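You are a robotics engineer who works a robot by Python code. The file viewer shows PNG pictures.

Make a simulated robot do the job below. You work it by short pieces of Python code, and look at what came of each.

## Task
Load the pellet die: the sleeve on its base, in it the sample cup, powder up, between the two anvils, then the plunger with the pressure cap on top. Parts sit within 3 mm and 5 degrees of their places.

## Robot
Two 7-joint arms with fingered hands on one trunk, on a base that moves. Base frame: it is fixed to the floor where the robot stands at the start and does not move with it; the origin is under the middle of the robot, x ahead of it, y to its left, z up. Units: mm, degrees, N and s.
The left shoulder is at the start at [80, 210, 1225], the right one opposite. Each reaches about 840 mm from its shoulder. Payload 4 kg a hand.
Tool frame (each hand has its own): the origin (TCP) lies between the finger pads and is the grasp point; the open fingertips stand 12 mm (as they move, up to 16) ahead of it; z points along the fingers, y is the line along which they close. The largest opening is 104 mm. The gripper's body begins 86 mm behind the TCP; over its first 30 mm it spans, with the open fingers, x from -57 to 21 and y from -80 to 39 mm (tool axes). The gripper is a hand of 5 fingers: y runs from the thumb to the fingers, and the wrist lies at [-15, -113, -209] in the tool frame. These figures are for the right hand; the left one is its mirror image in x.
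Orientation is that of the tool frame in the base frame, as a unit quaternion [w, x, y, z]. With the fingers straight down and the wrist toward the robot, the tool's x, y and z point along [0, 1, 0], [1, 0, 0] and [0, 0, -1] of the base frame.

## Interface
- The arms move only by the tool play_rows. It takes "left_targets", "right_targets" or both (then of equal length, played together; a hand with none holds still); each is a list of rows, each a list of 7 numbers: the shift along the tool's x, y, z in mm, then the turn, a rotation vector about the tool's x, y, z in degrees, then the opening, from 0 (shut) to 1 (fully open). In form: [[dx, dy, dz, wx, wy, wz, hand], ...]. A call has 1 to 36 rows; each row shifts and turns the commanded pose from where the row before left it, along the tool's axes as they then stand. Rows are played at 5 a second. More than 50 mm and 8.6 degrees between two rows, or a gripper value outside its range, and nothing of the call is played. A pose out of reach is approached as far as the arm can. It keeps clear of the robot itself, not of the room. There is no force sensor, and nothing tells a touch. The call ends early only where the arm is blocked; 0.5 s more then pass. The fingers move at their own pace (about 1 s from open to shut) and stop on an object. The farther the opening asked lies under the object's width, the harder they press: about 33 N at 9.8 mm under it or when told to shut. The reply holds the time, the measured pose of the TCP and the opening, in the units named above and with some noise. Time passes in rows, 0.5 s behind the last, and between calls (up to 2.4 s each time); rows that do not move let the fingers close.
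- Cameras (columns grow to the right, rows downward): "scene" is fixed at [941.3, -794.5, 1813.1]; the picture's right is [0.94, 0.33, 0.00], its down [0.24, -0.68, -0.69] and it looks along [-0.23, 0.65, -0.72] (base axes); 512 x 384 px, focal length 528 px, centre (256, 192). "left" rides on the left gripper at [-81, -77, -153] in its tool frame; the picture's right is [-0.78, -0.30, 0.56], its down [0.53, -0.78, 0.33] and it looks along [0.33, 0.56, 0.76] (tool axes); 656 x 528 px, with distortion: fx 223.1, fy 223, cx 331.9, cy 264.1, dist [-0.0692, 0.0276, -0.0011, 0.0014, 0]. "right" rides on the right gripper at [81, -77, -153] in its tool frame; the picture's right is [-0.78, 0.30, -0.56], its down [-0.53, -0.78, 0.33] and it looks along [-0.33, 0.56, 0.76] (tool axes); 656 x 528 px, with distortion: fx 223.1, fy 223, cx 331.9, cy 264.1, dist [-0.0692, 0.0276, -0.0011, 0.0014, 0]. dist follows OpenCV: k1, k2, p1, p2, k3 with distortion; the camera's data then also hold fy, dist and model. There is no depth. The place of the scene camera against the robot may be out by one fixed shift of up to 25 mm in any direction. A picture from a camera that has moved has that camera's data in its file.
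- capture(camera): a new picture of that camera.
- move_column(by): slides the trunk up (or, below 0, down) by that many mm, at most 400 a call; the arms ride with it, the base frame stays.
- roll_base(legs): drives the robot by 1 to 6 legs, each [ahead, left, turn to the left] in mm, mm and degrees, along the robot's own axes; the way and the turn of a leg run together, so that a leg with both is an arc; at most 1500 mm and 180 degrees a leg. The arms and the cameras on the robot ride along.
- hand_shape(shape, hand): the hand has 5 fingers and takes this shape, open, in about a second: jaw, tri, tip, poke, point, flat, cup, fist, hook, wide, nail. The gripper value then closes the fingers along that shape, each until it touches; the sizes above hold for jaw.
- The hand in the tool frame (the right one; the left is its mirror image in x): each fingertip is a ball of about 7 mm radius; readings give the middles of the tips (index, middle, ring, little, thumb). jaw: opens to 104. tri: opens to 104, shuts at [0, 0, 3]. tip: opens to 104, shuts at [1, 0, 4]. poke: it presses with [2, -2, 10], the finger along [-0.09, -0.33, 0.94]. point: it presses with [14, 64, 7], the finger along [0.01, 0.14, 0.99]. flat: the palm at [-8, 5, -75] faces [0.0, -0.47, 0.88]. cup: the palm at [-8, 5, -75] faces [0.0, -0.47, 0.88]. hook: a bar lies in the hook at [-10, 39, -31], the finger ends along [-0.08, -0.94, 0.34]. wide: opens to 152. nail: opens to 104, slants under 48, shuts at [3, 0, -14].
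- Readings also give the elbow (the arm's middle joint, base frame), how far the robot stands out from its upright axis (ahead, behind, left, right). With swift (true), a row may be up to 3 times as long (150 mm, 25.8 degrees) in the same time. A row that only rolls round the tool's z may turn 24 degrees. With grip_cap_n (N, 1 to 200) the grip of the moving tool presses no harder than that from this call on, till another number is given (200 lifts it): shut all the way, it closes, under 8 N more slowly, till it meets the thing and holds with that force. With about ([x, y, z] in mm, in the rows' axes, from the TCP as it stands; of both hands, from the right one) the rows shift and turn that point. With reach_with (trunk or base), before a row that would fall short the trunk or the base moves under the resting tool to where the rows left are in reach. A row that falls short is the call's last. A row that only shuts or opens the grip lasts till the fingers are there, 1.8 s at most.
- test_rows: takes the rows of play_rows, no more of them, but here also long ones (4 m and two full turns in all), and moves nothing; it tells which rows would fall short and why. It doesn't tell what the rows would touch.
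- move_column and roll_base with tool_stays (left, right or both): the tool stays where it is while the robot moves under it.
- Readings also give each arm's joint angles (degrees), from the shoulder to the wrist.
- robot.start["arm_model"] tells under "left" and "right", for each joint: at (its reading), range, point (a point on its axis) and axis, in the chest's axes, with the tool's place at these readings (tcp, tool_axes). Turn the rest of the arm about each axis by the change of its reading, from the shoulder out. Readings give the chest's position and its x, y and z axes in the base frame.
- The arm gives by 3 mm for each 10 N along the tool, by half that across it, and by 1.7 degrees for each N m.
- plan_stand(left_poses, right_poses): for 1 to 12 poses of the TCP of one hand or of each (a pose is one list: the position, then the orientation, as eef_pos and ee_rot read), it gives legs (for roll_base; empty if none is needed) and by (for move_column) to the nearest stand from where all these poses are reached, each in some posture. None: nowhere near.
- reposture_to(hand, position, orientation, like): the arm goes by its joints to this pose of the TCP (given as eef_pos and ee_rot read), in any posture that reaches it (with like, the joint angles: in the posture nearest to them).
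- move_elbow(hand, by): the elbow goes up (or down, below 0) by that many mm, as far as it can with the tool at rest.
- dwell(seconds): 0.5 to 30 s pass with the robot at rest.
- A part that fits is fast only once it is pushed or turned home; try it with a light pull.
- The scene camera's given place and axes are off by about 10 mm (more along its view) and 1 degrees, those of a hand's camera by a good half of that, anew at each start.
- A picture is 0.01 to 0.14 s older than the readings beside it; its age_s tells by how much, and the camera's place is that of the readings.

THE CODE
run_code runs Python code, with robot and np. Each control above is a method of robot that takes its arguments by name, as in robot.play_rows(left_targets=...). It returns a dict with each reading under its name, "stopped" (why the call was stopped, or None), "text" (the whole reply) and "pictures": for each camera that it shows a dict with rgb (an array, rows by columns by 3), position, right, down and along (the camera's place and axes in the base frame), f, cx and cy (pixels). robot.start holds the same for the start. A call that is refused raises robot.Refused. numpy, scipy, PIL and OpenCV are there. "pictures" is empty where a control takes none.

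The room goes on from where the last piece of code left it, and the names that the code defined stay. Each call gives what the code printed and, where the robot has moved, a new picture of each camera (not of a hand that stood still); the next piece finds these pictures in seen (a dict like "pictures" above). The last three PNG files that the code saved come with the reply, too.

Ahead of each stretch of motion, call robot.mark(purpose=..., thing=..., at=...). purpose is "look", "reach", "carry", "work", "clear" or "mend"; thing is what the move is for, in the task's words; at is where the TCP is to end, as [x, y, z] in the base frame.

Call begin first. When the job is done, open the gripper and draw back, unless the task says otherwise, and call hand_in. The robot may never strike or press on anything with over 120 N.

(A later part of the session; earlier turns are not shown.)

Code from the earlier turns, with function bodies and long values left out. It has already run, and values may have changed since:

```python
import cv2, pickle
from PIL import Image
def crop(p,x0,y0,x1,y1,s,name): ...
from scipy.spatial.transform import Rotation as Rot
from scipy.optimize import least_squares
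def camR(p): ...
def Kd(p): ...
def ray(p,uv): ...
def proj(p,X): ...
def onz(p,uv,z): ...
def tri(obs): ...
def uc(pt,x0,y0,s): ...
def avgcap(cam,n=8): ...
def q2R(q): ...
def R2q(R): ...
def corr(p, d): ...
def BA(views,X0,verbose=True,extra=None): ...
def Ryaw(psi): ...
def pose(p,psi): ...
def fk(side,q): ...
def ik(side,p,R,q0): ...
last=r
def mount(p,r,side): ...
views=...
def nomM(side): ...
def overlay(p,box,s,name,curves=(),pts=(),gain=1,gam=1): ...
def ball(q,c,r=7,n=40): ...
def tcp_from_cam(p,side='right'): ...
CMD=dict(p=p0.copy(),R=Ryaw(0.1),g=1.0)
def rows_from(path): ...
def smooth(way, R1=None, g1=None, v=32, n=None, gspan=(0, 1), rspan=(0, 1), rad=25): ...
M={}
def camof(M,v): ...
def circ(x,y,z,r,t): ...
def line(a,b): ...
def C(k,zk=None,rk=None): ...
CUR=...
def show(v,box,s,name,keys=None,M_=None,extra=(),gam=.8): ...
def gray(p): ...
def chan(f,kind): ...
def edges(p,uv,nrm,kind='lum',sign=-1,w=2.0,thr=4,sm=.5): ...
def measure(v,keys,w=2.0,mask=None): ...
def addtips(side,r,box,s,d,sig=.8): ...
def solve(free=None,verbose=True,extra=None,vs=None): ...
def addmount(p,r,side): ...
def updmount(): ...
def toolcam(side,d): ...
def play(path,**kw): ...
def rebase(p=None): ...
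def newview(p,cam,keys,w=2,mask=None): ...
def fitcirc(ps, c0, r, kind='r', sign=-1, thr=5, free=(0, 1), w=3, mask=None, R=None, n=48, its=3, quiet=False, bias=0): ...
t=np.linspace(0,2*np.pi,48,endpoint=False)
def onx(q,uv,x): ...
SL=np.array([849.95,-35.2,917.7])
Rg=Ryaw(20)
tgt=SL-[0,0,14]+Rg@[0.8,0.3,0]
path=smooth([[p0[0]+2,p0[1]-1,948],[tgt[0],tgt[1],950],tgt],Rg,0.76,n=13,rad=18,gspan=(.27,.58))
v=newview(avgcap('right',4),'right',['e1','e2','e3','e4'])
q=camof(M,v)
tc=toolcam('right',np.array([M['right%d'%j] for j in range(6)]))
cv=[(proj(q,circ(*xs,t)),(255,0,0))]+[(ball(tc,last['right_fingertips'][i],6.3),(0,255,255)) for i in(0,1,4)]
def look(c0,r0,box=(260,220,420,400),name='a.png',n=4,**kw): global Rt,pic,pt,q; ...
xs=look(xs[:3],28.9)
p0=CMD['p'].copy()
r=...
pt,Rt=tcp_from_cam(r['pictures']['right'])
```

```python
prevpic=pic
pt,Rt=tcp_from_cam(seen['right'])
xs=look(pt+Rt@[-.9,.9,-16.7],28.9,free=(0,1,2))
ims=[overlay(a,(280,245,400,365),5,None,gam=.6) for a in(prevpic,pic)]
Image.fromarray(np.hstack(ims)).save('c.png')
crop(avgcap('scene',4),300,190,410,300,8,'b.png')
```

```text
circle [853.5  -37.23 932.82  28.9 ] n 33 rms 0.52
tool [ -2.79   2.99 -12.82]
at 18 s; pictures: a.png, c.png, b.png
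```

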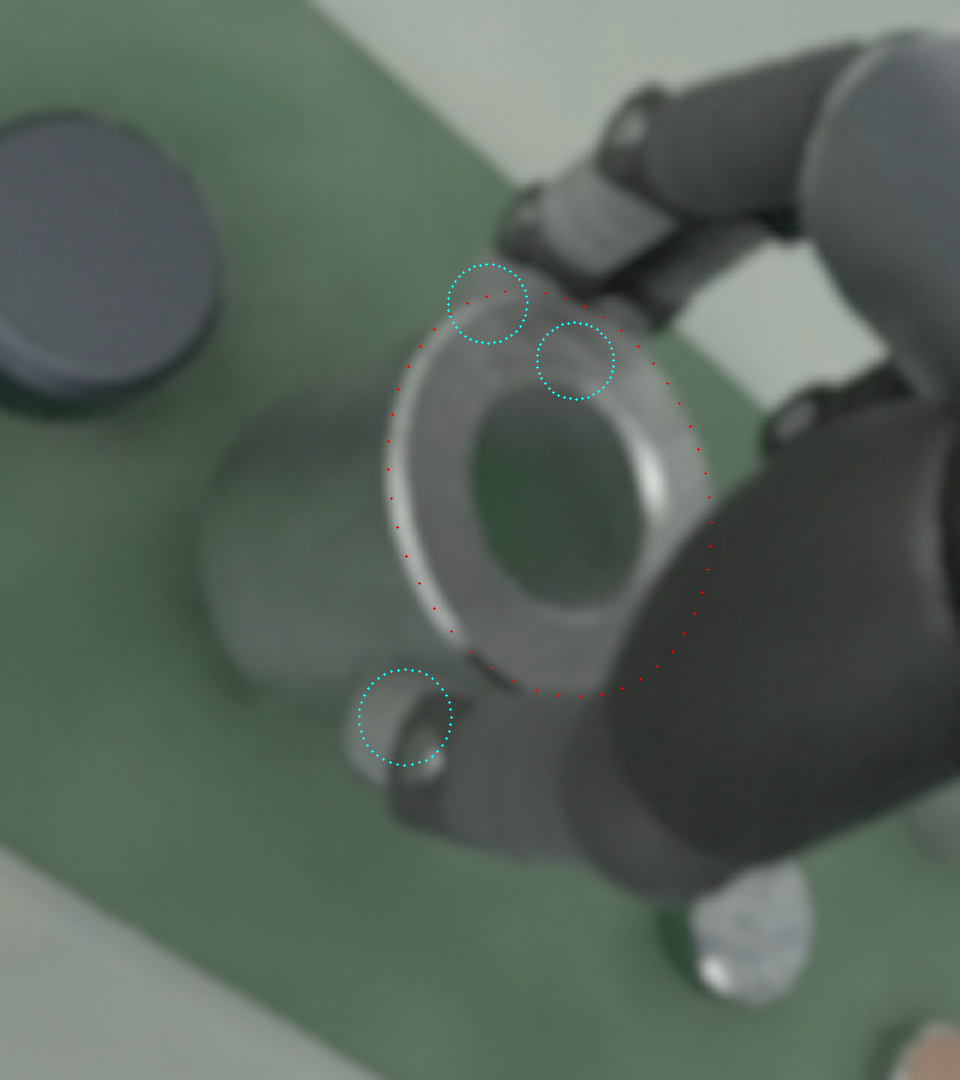

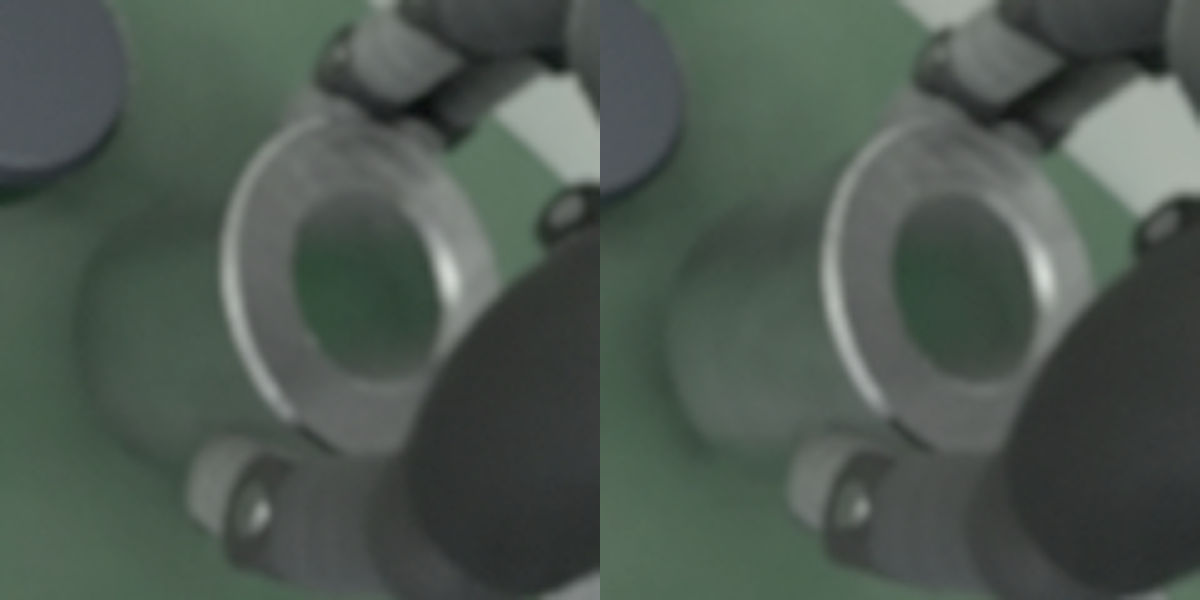

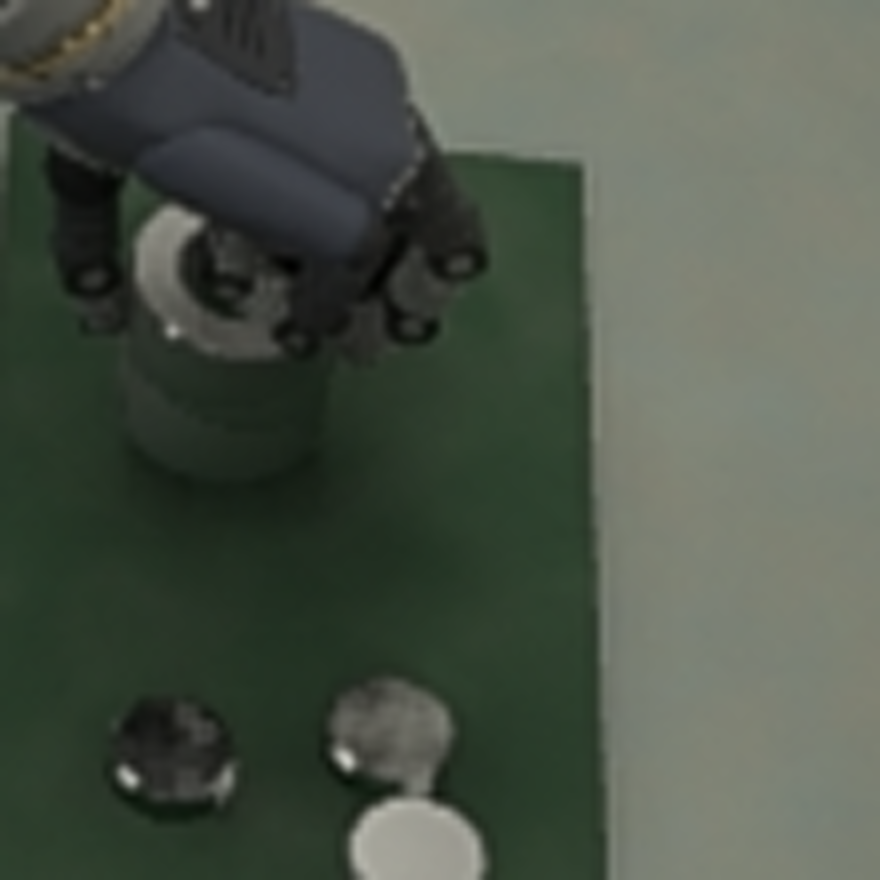

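```python
print(rebase())
off=np.array([-0.8,0.6,40.])
B0=np.array([M['bossx'],M['bossy'],M['bossz']])
tgt=B0+[0,0,10]-Rg@off
robot.mark(purpose='carry',thing='sleeve',at=(tgt-[0,0,18]).tolist())
p0=CMD['p'].copy()
path=smooth([p0+[-25,-12,30],tgt+[20,10,12],tgt],Rg,None,v=28,rad=30)
r=play(path)
V5={c:avgcap(c) for c in ('right','left','scene')}
overlay(V5['right'],(240,235,420,415),6,'a.png',gam=.7);overlay(V5['left'],(480,200,656,350),6,'b.png',gam=.7);overlay(V5['scene'],(200,190,290,290),10,'c.png',gam=.7);
```

```text
[849.74 -35.62 920.  ]
t 20.9 stopped None cmd [ 684.9 -126.5  939.5] cam-tcp [ 684.42 -124.77  938.39] read [685.0, -124.2, 940.6] rot err [ 0.06 -0.02 -0.22]
 open 49.6 [[9.6, 33.4, 3.7], [-9.5, 34.4, 4.3], [-25.7, -4.7, -64.4], [-37.0, -6.5, -70.8], [0.3, -31.6, 3.8]] q [35.0, 16.6, -42.9, 121.4, 17.0, -95.4, -2.0] elbow [382.0, -244.4, 932.2]
at 21 s; pictures: scene, right, a.png, b.png, c.png
```

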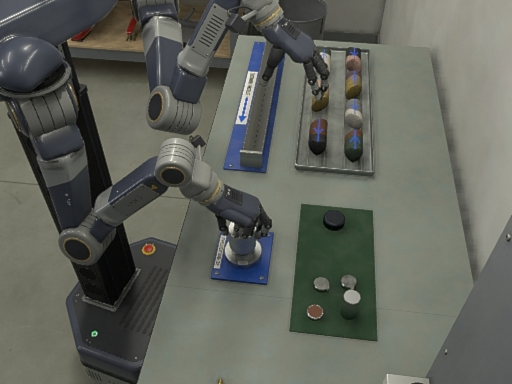

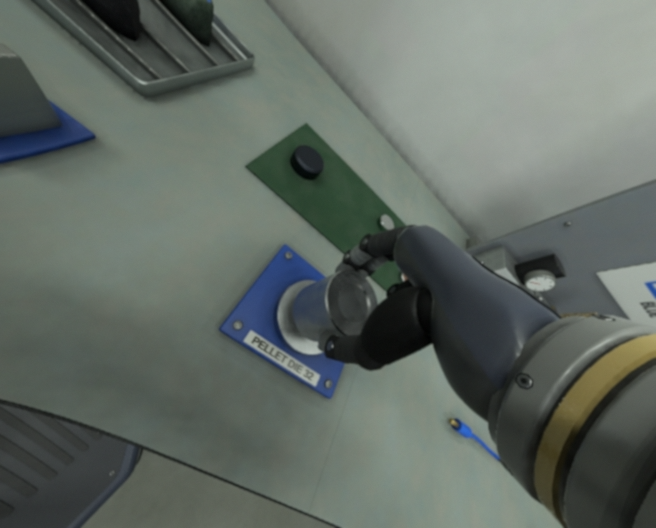

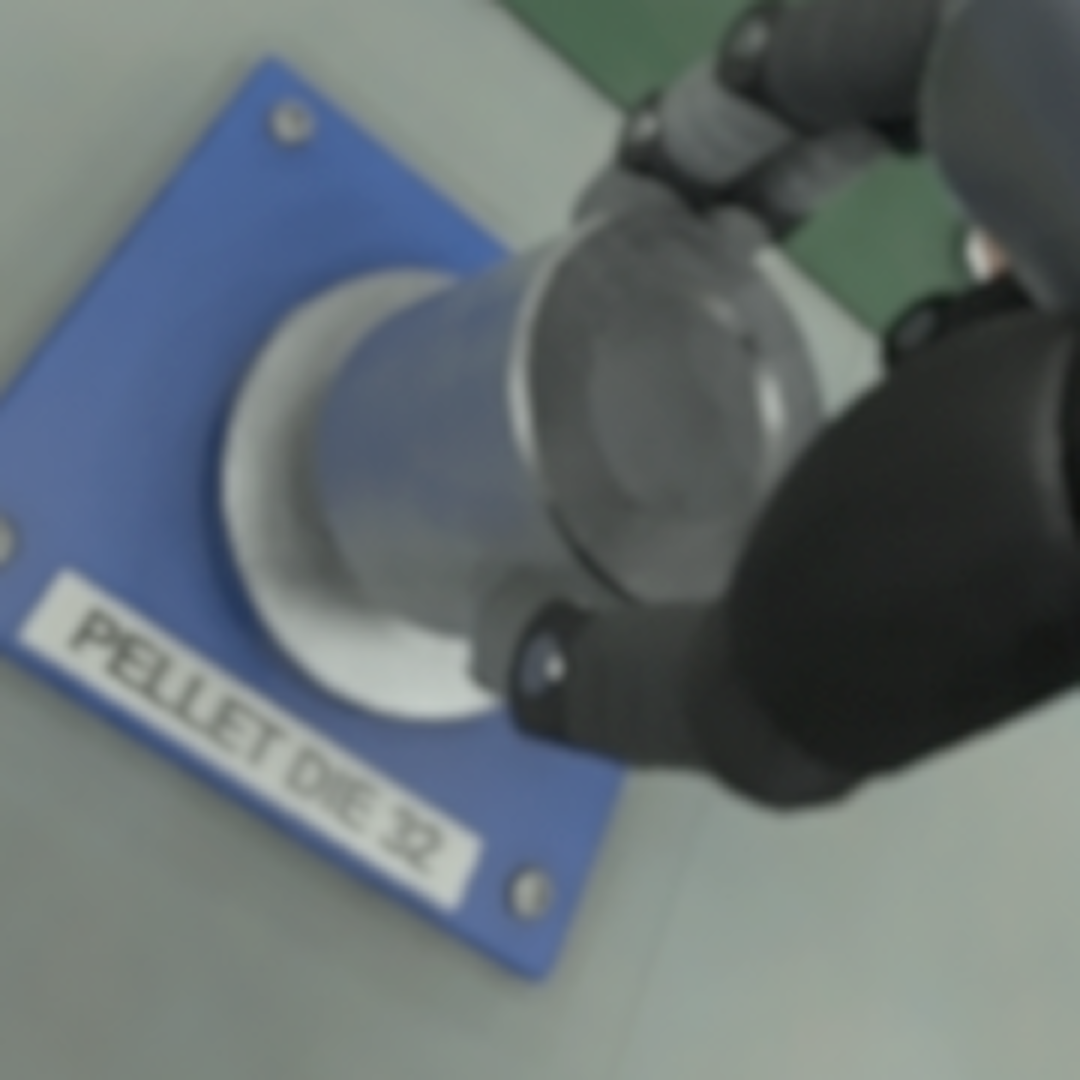

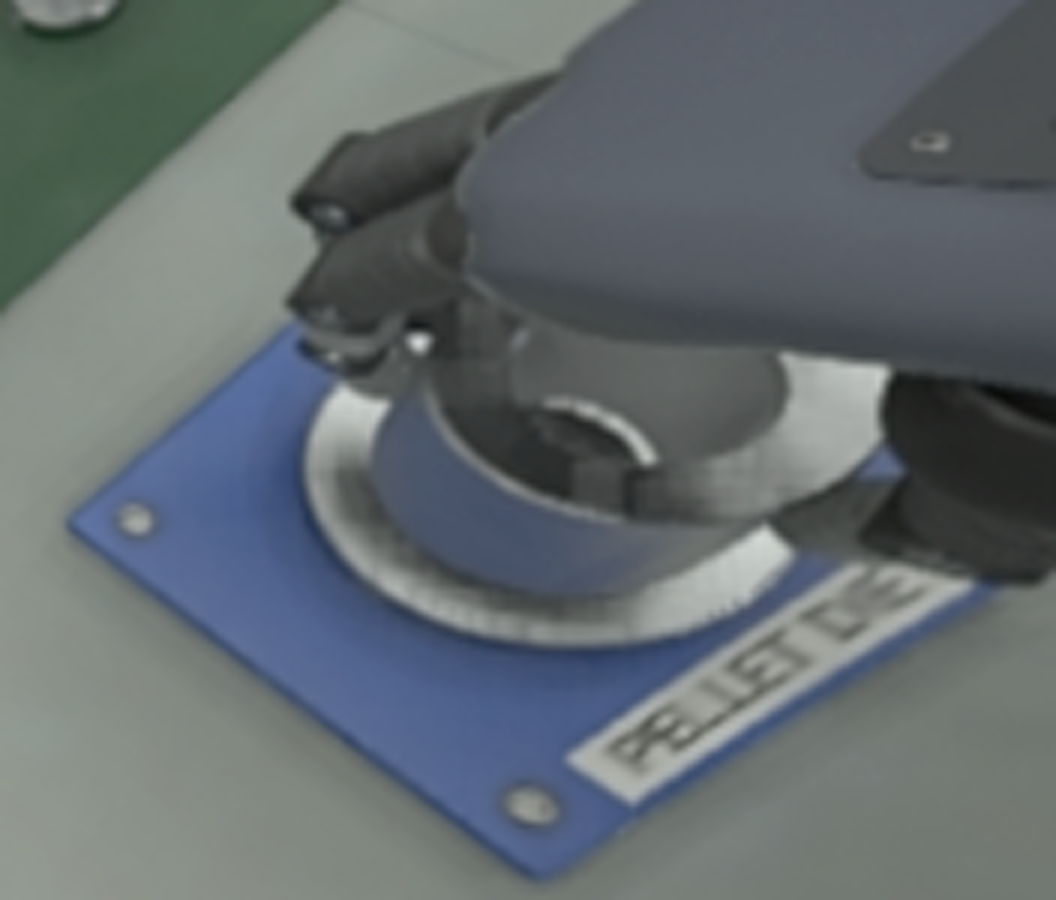

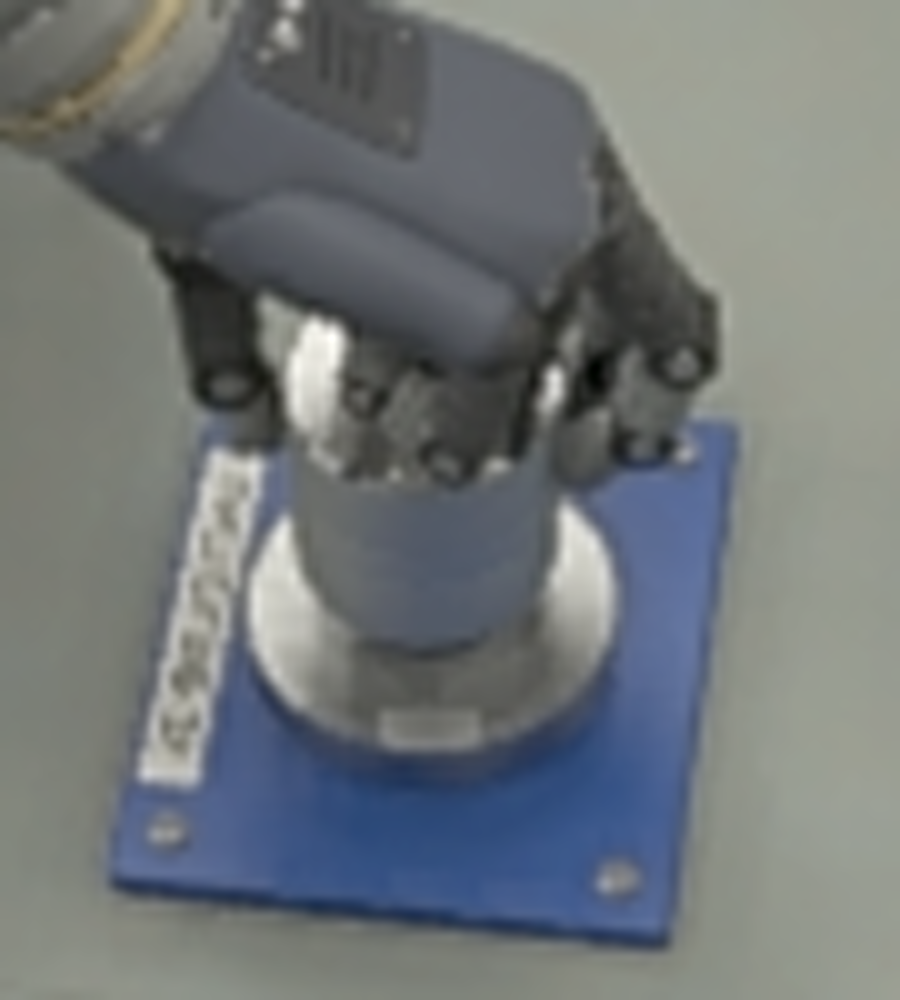

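```python
vr=newview(V5['right'],'right',['e1','e3','e4'],mask=lambda a:a[0]<345 or a[1]<205)
measure(vr,['disc'],mask=lambda a:a[0]<312)
vr['obs']={'s_pp':uc((291,123),240,235,6),'s_mm':uc((530,893),240,235,6)}
vl=newview(V5['left'],'left',['e1','e4'],mask=lambda a:a[0]<530)
measure(vl,['disc'],mask=lambda a:a[1]>268 and a[0]<610)
vl['obs']={'s_pp':uc((134,520),480,200,6),'s_pm':uc((531,804),480,200,6)}
info=solve(verbose=False);print({k:a for k,a in info.items() if k[0] in(len(views)-1,len(views)-2,'tip')})
print({k:round(float(M[k]),2) for k in M if k[:4] in('righ','left','mz','boss','disc')})
qr,ql,qs=camof(M,vr),camof(M,vl),camof(M,dict(cam='scene',p=V5['scene']))
def cyl(x,t,h,r):
    # x: bottom centre xyz, tilt about x,y (deg)
    R=Rot.from_rotvec(np.radians([x[3],x[4],0])).as_matrix()
    return x[:3]+np.c_[r*np.cos(t),r*np.sin(t),h+0*t]@R.T
def cylsil(q,x,h0,h1,r,n=10):
    R=Rot.from_rotvec(np.radians([x[3],x[4],0])).as_matrix();c=R.T@(q['position']-x[:3]);a=np.arctan2(c[1],c[0]);b=np.arccos(r/np.hypot(c[0],c[1]))
    hs=np.linspace(h0,h1,n)
    return [cyl(x,np.full(n,a+s*b),hs,r) for s in(1,-1)]
pt,Rt=tcp_from_cam(V5['right'])
xS=np.r_[pt+Rt@off,0,0]
def drawcyl(q,x,H,r,col=(255,0,0),rin=None):
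    t=np.linspace(0,2*np.pi,60,endpoint=False)
    cv=[(proj(q,cyl(x,t,0,r)),col),(proj(q,cyl(x,t,H,r)),col)]+[(proj(q,a),col) for a in cylsil(q,x,0,H,r)]
    if rin: cv+=[(proj(q,cyl(x,t,H,rin)),(255,255,0)),(proj(q,cyl(x,t,0,rin)),(0,255,0))]
    return cv
def show3(x,H,r,rin=None):
    for q,box,s,nm in((qr,(260,245,400,375),8,'a.png'),(ql,(515,235,645,325),9,'b.png'),(qs,(215,210,275,275),16,'c.png')):
        overlay(q,box,s,nm,drawcyl(q,x,H,r,rin=rin)+[(proj(q,CUR['disc'](M,np.linspace(0,6.28,60))),(0,255,255))],gam=.7)
show3(xS,56.6,28.6,16.5);print(xS)
```

```text
{(8, 'e1'): (16, -0.21, 0.08), (8, 'e3'): (19, -0.15, 0.11), (8, 'e4'): (30, 0.09, 0.08), (8, 'disc'): (16, -0.08, 0.19), (9, 'e1'): (22, 0.03, 0.09), (9, 'e4'): (30, -0.06, 0.1), (9, 'disc'): (16, 0.13, 0.31), ('tip', 0): array([ 0.1, -0.1]), ('tip', 1): array([-0.2,  0.4]), ('tip', 2): array([-0.7, -0.7]), ('tip', 3): array([-0.2,  0.5]), ('tip', 4): array([-0.1, -1.6]), ('tip', 5): array([0.1, 0.1]), ('tip', 6): array([ 0.3, -2. ])}
{'mz': 860.81, 'bossx': 686.05, 'bossy': -126.95, 'bossz': 889.01, 'bossr': 15.5, 'discr': 39.78, 'discz': 881.41, 'right0': -6.38, 'right1': -1.32, 'right2': -9.29, 'right3': -0.32, 'right4': -0.35, 'right5': -0.22, 'left0': -0.17, 'left1': 1.47, 'left2': 9.43, 'left3': -0.09, 'left4': 0.12, 'left5': 1.04}
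[ 685.25957805 -125.27736008  898.39859747    0.            0.        ]
at 21 s; pictures: a.png, b.png, c.png
```

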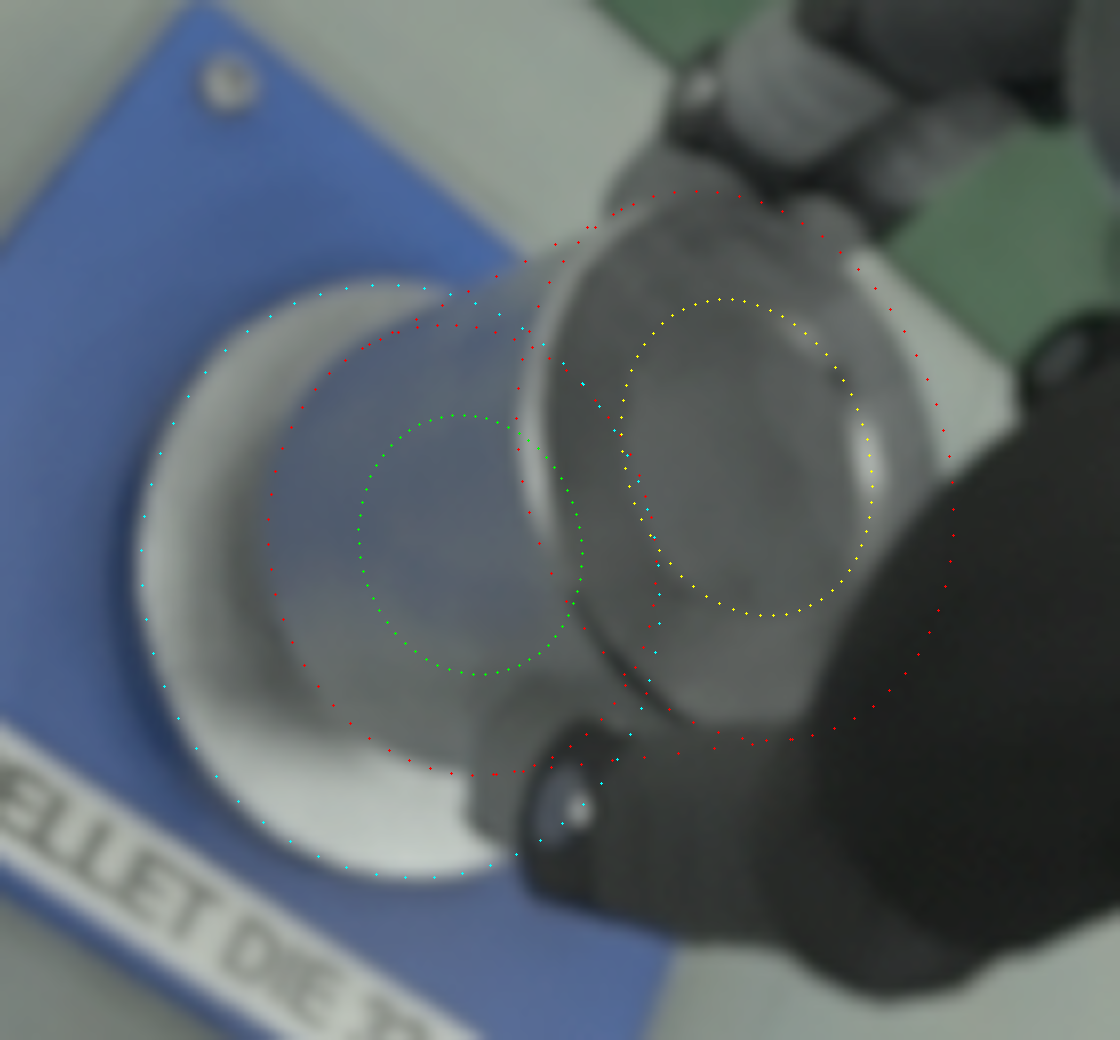

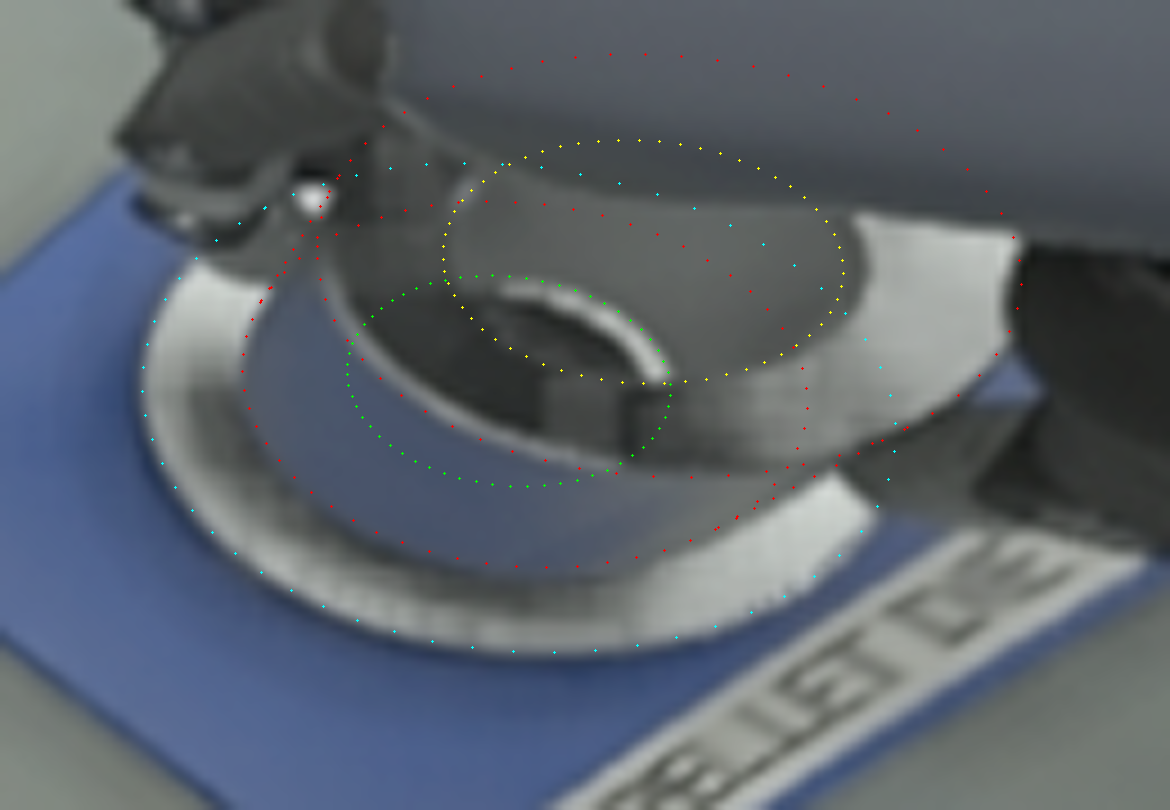

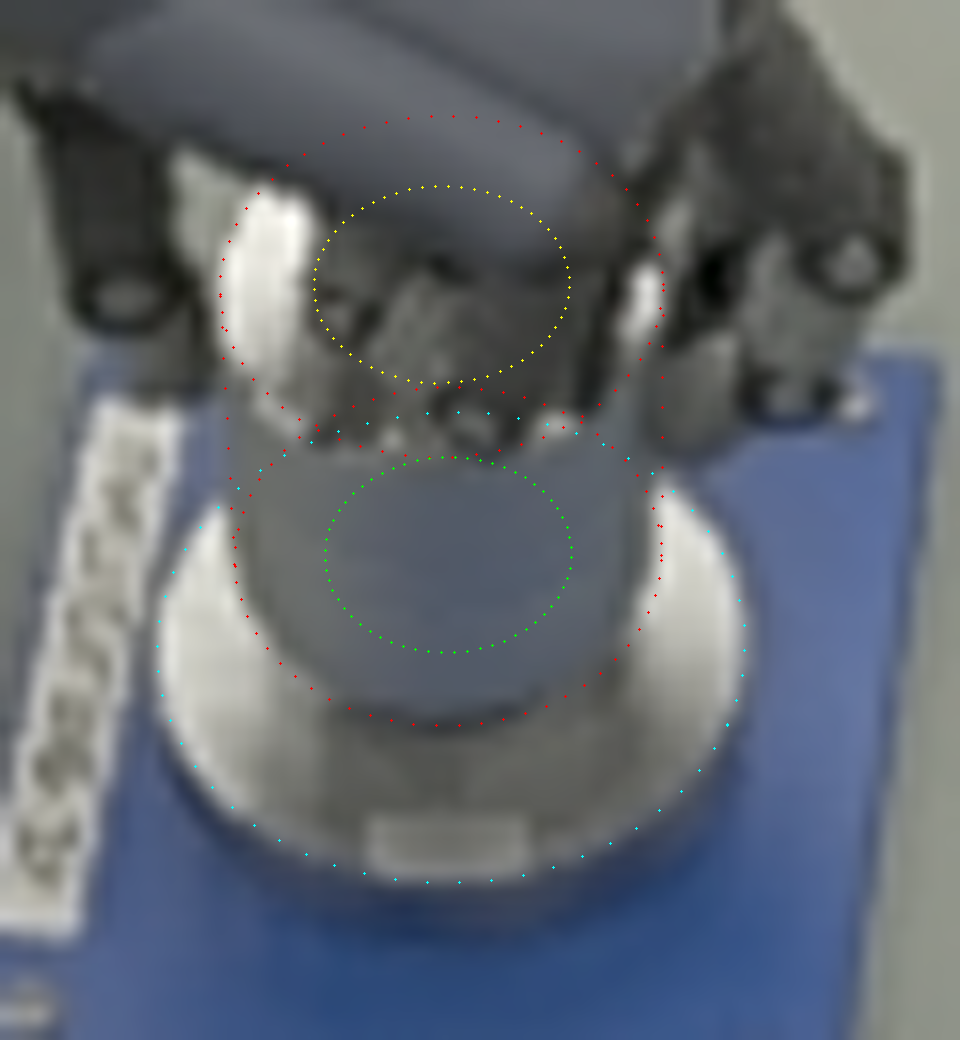

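```python
def sdist(uvs,poly):
    a,b=poly[:-1],poly[1:];d=b-a;out=[]
    for u in uvs:
        s=np.clip(((u-a)*d).sum(1)/(d*d).sum(1),0,1);e=u-(a+s[:,None]*d);j=np.argmin((e*e).sum(1))
        out.append((d[j,0]*e[j,1]-d[j,1]*e[j,0])/np.linalg.norm(d[j]))
    return np.array(out)
def hull(q,x,H,r,ch=1.0):
    t=np.linspace(0,2*np.pi,90,endpoint=False)
    uv=proj(q,np.vstack([cyl(x,t,0,r-ch),cyl(x,t,ch,r),cyl(x,t,H-ch,r),cyl(x,t,H,r-ch)]))
    i=cv2.convexHull(uv.astype(np.float32),returnPoints=False)[:,0];return uv[np.r_[i,i[0]]]
def fitcyl(x0,H,r,obs,prior=(5,5,5,3,3),fr=.3,ch=1.0):
    def f(y):
        return np.r_[np.concatenate([sdist(uv,hull(q,y[:5],H,y[5],ch))/sg for q,uv,sg in obs]),(y[:5]-x0)/prior,(y[5]-r)/fr]
    s=least_squares(f,np.r_[x0,r],loss='soft_l1',diff_step=None,x_scale=1);sd=np.sqrt(np.diag(np.linalg.pinv(s.jac.T@s.jac)))
    print('cyl',s.x.round(2),'sd',sd.round(2),'rms',s.fun.std().round(2));return s.x
U=lambda pts,x0,y0,s:np.array([uc(p,x0,y0,s) for p in pts])
obs=[(qr,U([(262,520),(295,405),(350,345),(400,312),(450,290),(380,752),(430,768),(460,772),(905,345),(938,455),(862,270),(525,255)],260,245,8),.5),
(ql,U([(243,360),(270,292),(290,485),(400,550),(530,575),(620,570),(700,545),(780,503),(830,472),(1008,350),(950,400),(870,447)],515,235,9),.5),
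(qs,U([(228,520),(240,600),(275,660),(445,730),(655,520),(648,590),(219,290),(664,300)],215,210,16),.4)]
xf=fitcyl(xS,56.6,28.6,obs);print('boss',M['bossx'],M['bossy'],'tool',Rt.T@(xf[:3]-pt))
```

```text
cyl [ 684.15 -123.92  898.81    1.59    1.35   28.81] sd [0.26 0.33 0.   0.96 0.52 0.15] rms 0.73
boss 686.0539471840403 -126.94810977383479 tool [8.51821794e-01 1.33408908e-02 3.95894501e+01]
at 21 s; pictures: none, as the robot has not moved
```

```python
offS=np.array([0.6,0.1,39.7])
print(rebase())
B0=np.array([M['bossx'],M['bossy'],M['bossz']])
tgt=B0+[0,0,2.5]-Rg@offS
r=play(smooth([tgt],Rg,n=3))
V6={c:avgcap(c,6) for c in ('right','left','scene')}
qr,ql,qs=[camof(M,dict(cam=c,p=V6[c])) for c in('right','left','scene')]
pt,Rt=tcp_from_cam(V6['right']);xS=np.r_[pt+Rt@offS,1.2,1.1];print(xS)
show3(xS,56.6,28.7,16.5)
```

```text
[ 684.42 -124.77  938.39]
t 21.9 stopped None cmd [ 686.2 -127.5  931.2] cam-tcp [ 685.27 -127.69  932.38] read [685.8, -127.8, 932.0] rot err [ 0.06 -0.07 -0.05]
 open 49.7 [[9.6, 33.4, 3.7], [-8.0, 34.0, 3.7], [-25.4, -3.8, -65.9], [-37.2, -5.9, -70.9], [-0.7, -32.0, 3.3]] q [35.9, 15.3, -42.7, 120.5, 16.7, -93.9, -3.8] elbow [376.0, -240.3, 928.7]
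[ 685.21966502 -127.04422994  892.68251507    1.2           1.1       ]
at 22 s; pictures: scene, right, a.png, b.png, c.png
```

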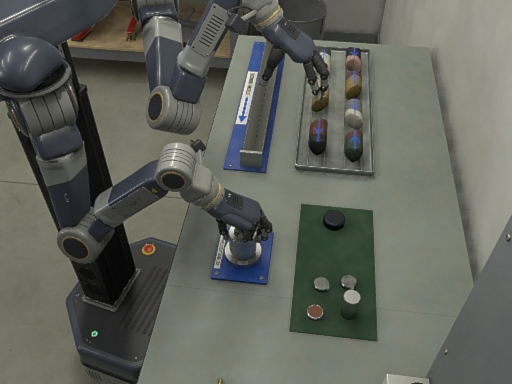

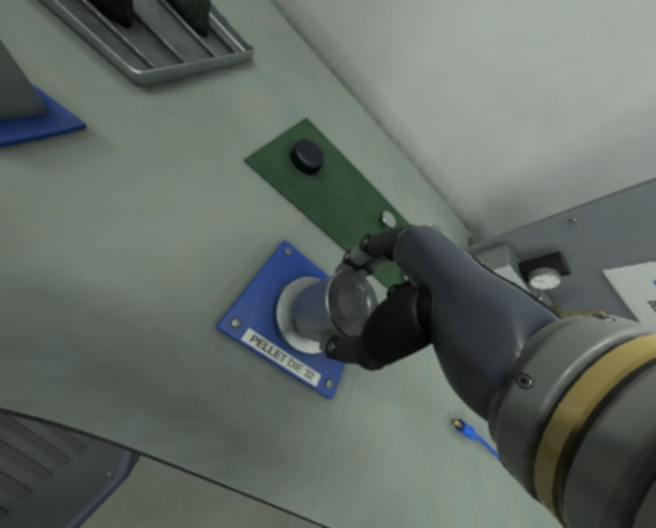

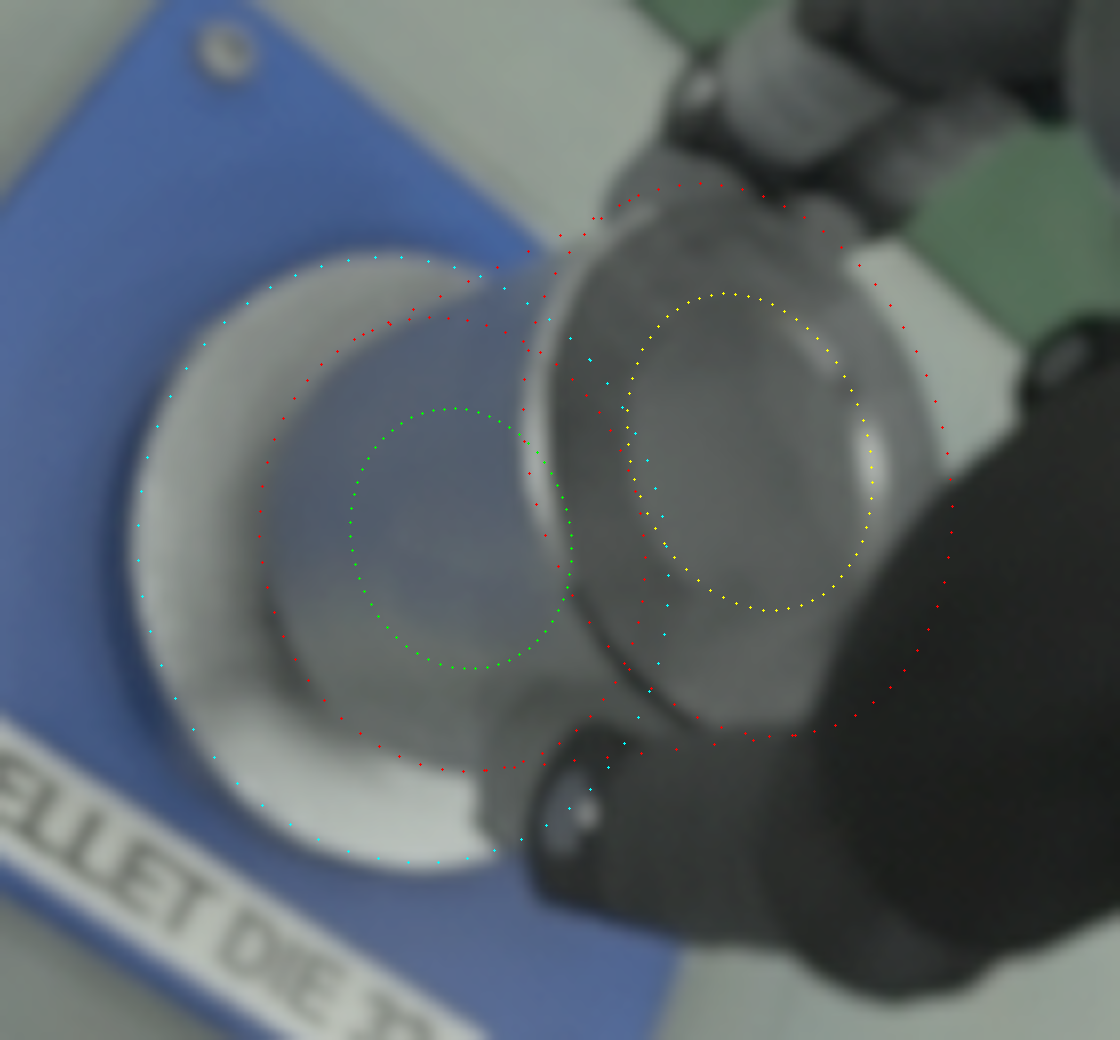

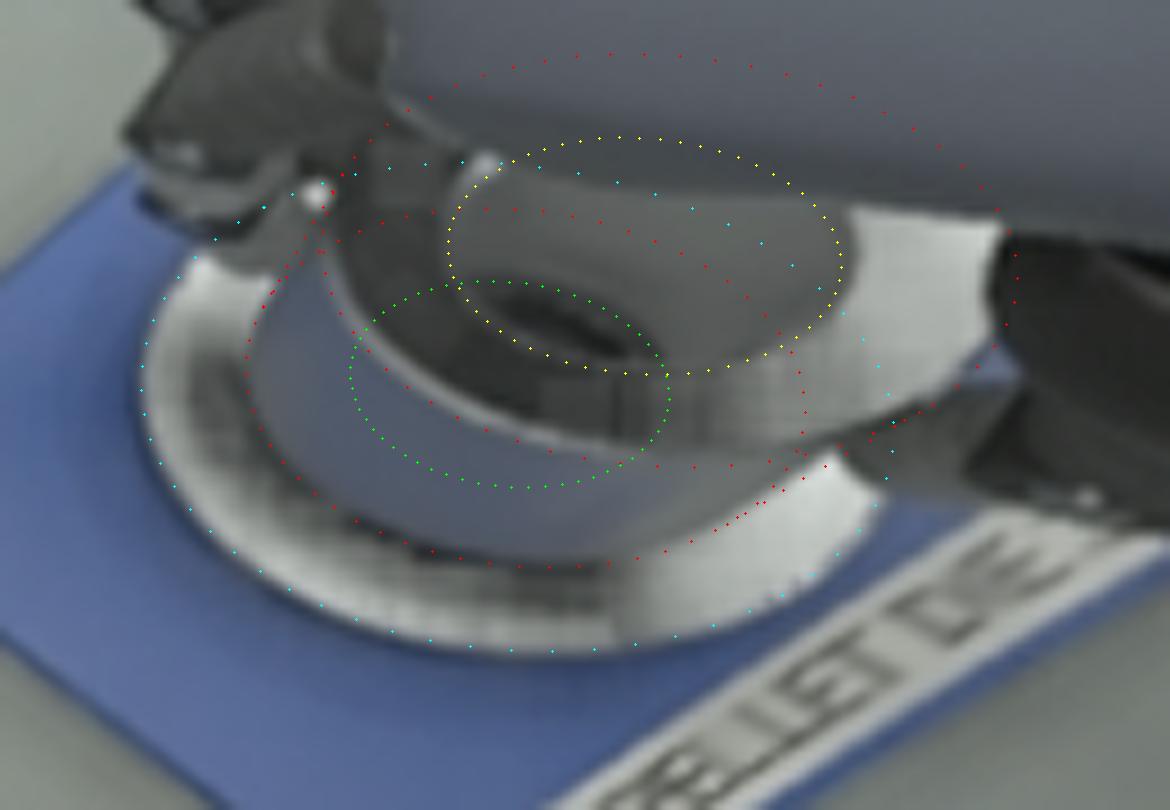

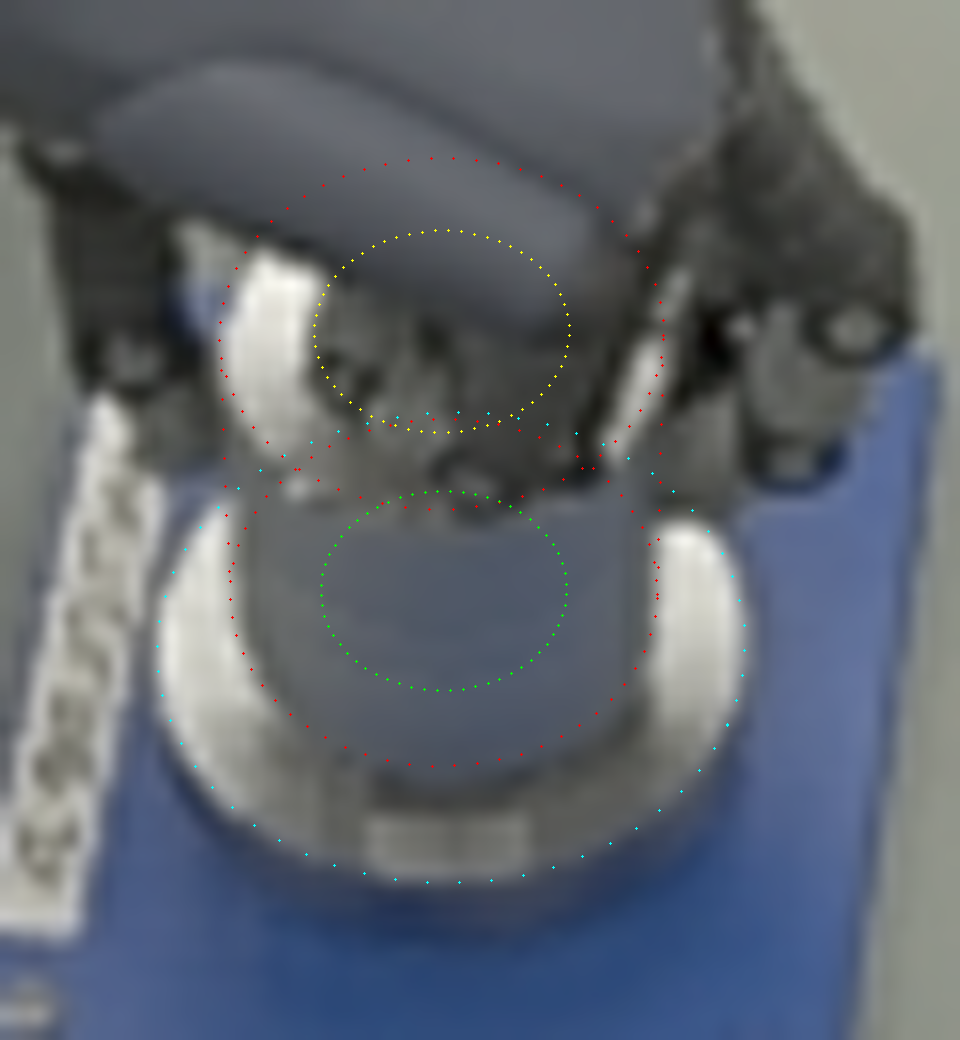

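```python
def fitcyl(x0,H,r,obs,prior=(5,5,5,3,3),fr=.3,ch=1.0):
    def f(d):
        y=np.r_[x0,r]+d
        return np.r_[np.concatenate([sdist(uv,hull(q,y[:5],H,y[5],ch))/sg for q,uv,sg in obs]),d[:5]/prior,d[5]/fr]
    def J(d):
        return np.array([(f(d+e)-f(d-e))/.1 for e in np.eye(6)*.05]).T
    s=least_squares(f,np.zeros(6),J,loss='soft_l1');sd=np.sqrt(np.diag(np.linalg.pinv(s.jac.T@s.jac)));y=np.r_[x0,r]+s.x
    print('cyl',y.round(2),'sd',sd.round(2),'rms',s.fun.std().round(2));return y
obs=[(qr,U([(265,520),(275,600),(310,700),(340,735),(400,760),(460,772),(300,420),(400,325),(480,285),(905,345),(942,465),(530,262)],260,245,8),.5),
(ql,U([(247,360),(272,285),(300,480),(400,540),(500,562),(600,562),(700,535),(780,485),(825,455),(992,335),(940,390),(850,435)],515,235,9),.5),
(qs,U([(228,520),(236,620),(270,700),(440,785),(660,540),(655,650),(219,350),(662,365)],215,210,16),.4)]
xf=fitcyl(xS,56.6,28.6,obs);print('boss',B0,'tool',Rt.T@(xf[:3]-pt))
```

```text
cyl [ 685.74 -127.76  890.45    2.88    2.04   28.84] sd [0.32 0.45 0.55 1.12 0.66 0.16] rms 1.04
boss [ 686.05394718 -126.94810977  889.00864449] tool [-0.25530249  0.34235089 41.92789634]
at 22 s; pictures: none, as the robot has not moved
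```

```python
print(rebase())
tgt=CMD['p']+[0.3,0.6,-10.0]
robot.mark(purpose='carry',thing='sleeve',at=tgt.tolist())
r=play(smooth([tgt],Rg,n=5))
V7={c:avgcap(c,6) for c in ('right','left','scene')}
qr,ql,qs=[camof(M,dict(cam=c,p=V7[c])) for c in('right','left','scene')]
xS=np.r_[B0[:2],M['discz'],0,0]
show3(xS,57,28.7,16.5)
```

```text
[ 685.27 -127.69  932.38]
t 23.1 stopped None cmd [ 685.6 -127.1  922.4] cam-tcp [ 685.99 -126.4   921.92] read [687.3, -126.0, 925.2] rot err [ 0.1   0.   -0.06]
 open 49.1 [[9.6, 33.4, 3.7], [-8.5, 33.5, 3.9], [-25.4, -3.8, -65.9], [-37.2, -5.9, -70.9], [1.1, -33.2, 2.5]] q [36.3, 13.5, -42.9, 119.7, 15.7, -92.0, -5.1] elbow [368.4, -233.6, 930.1]
at 23 s; pictures: scene, right, a.png, b.png, c.png
```

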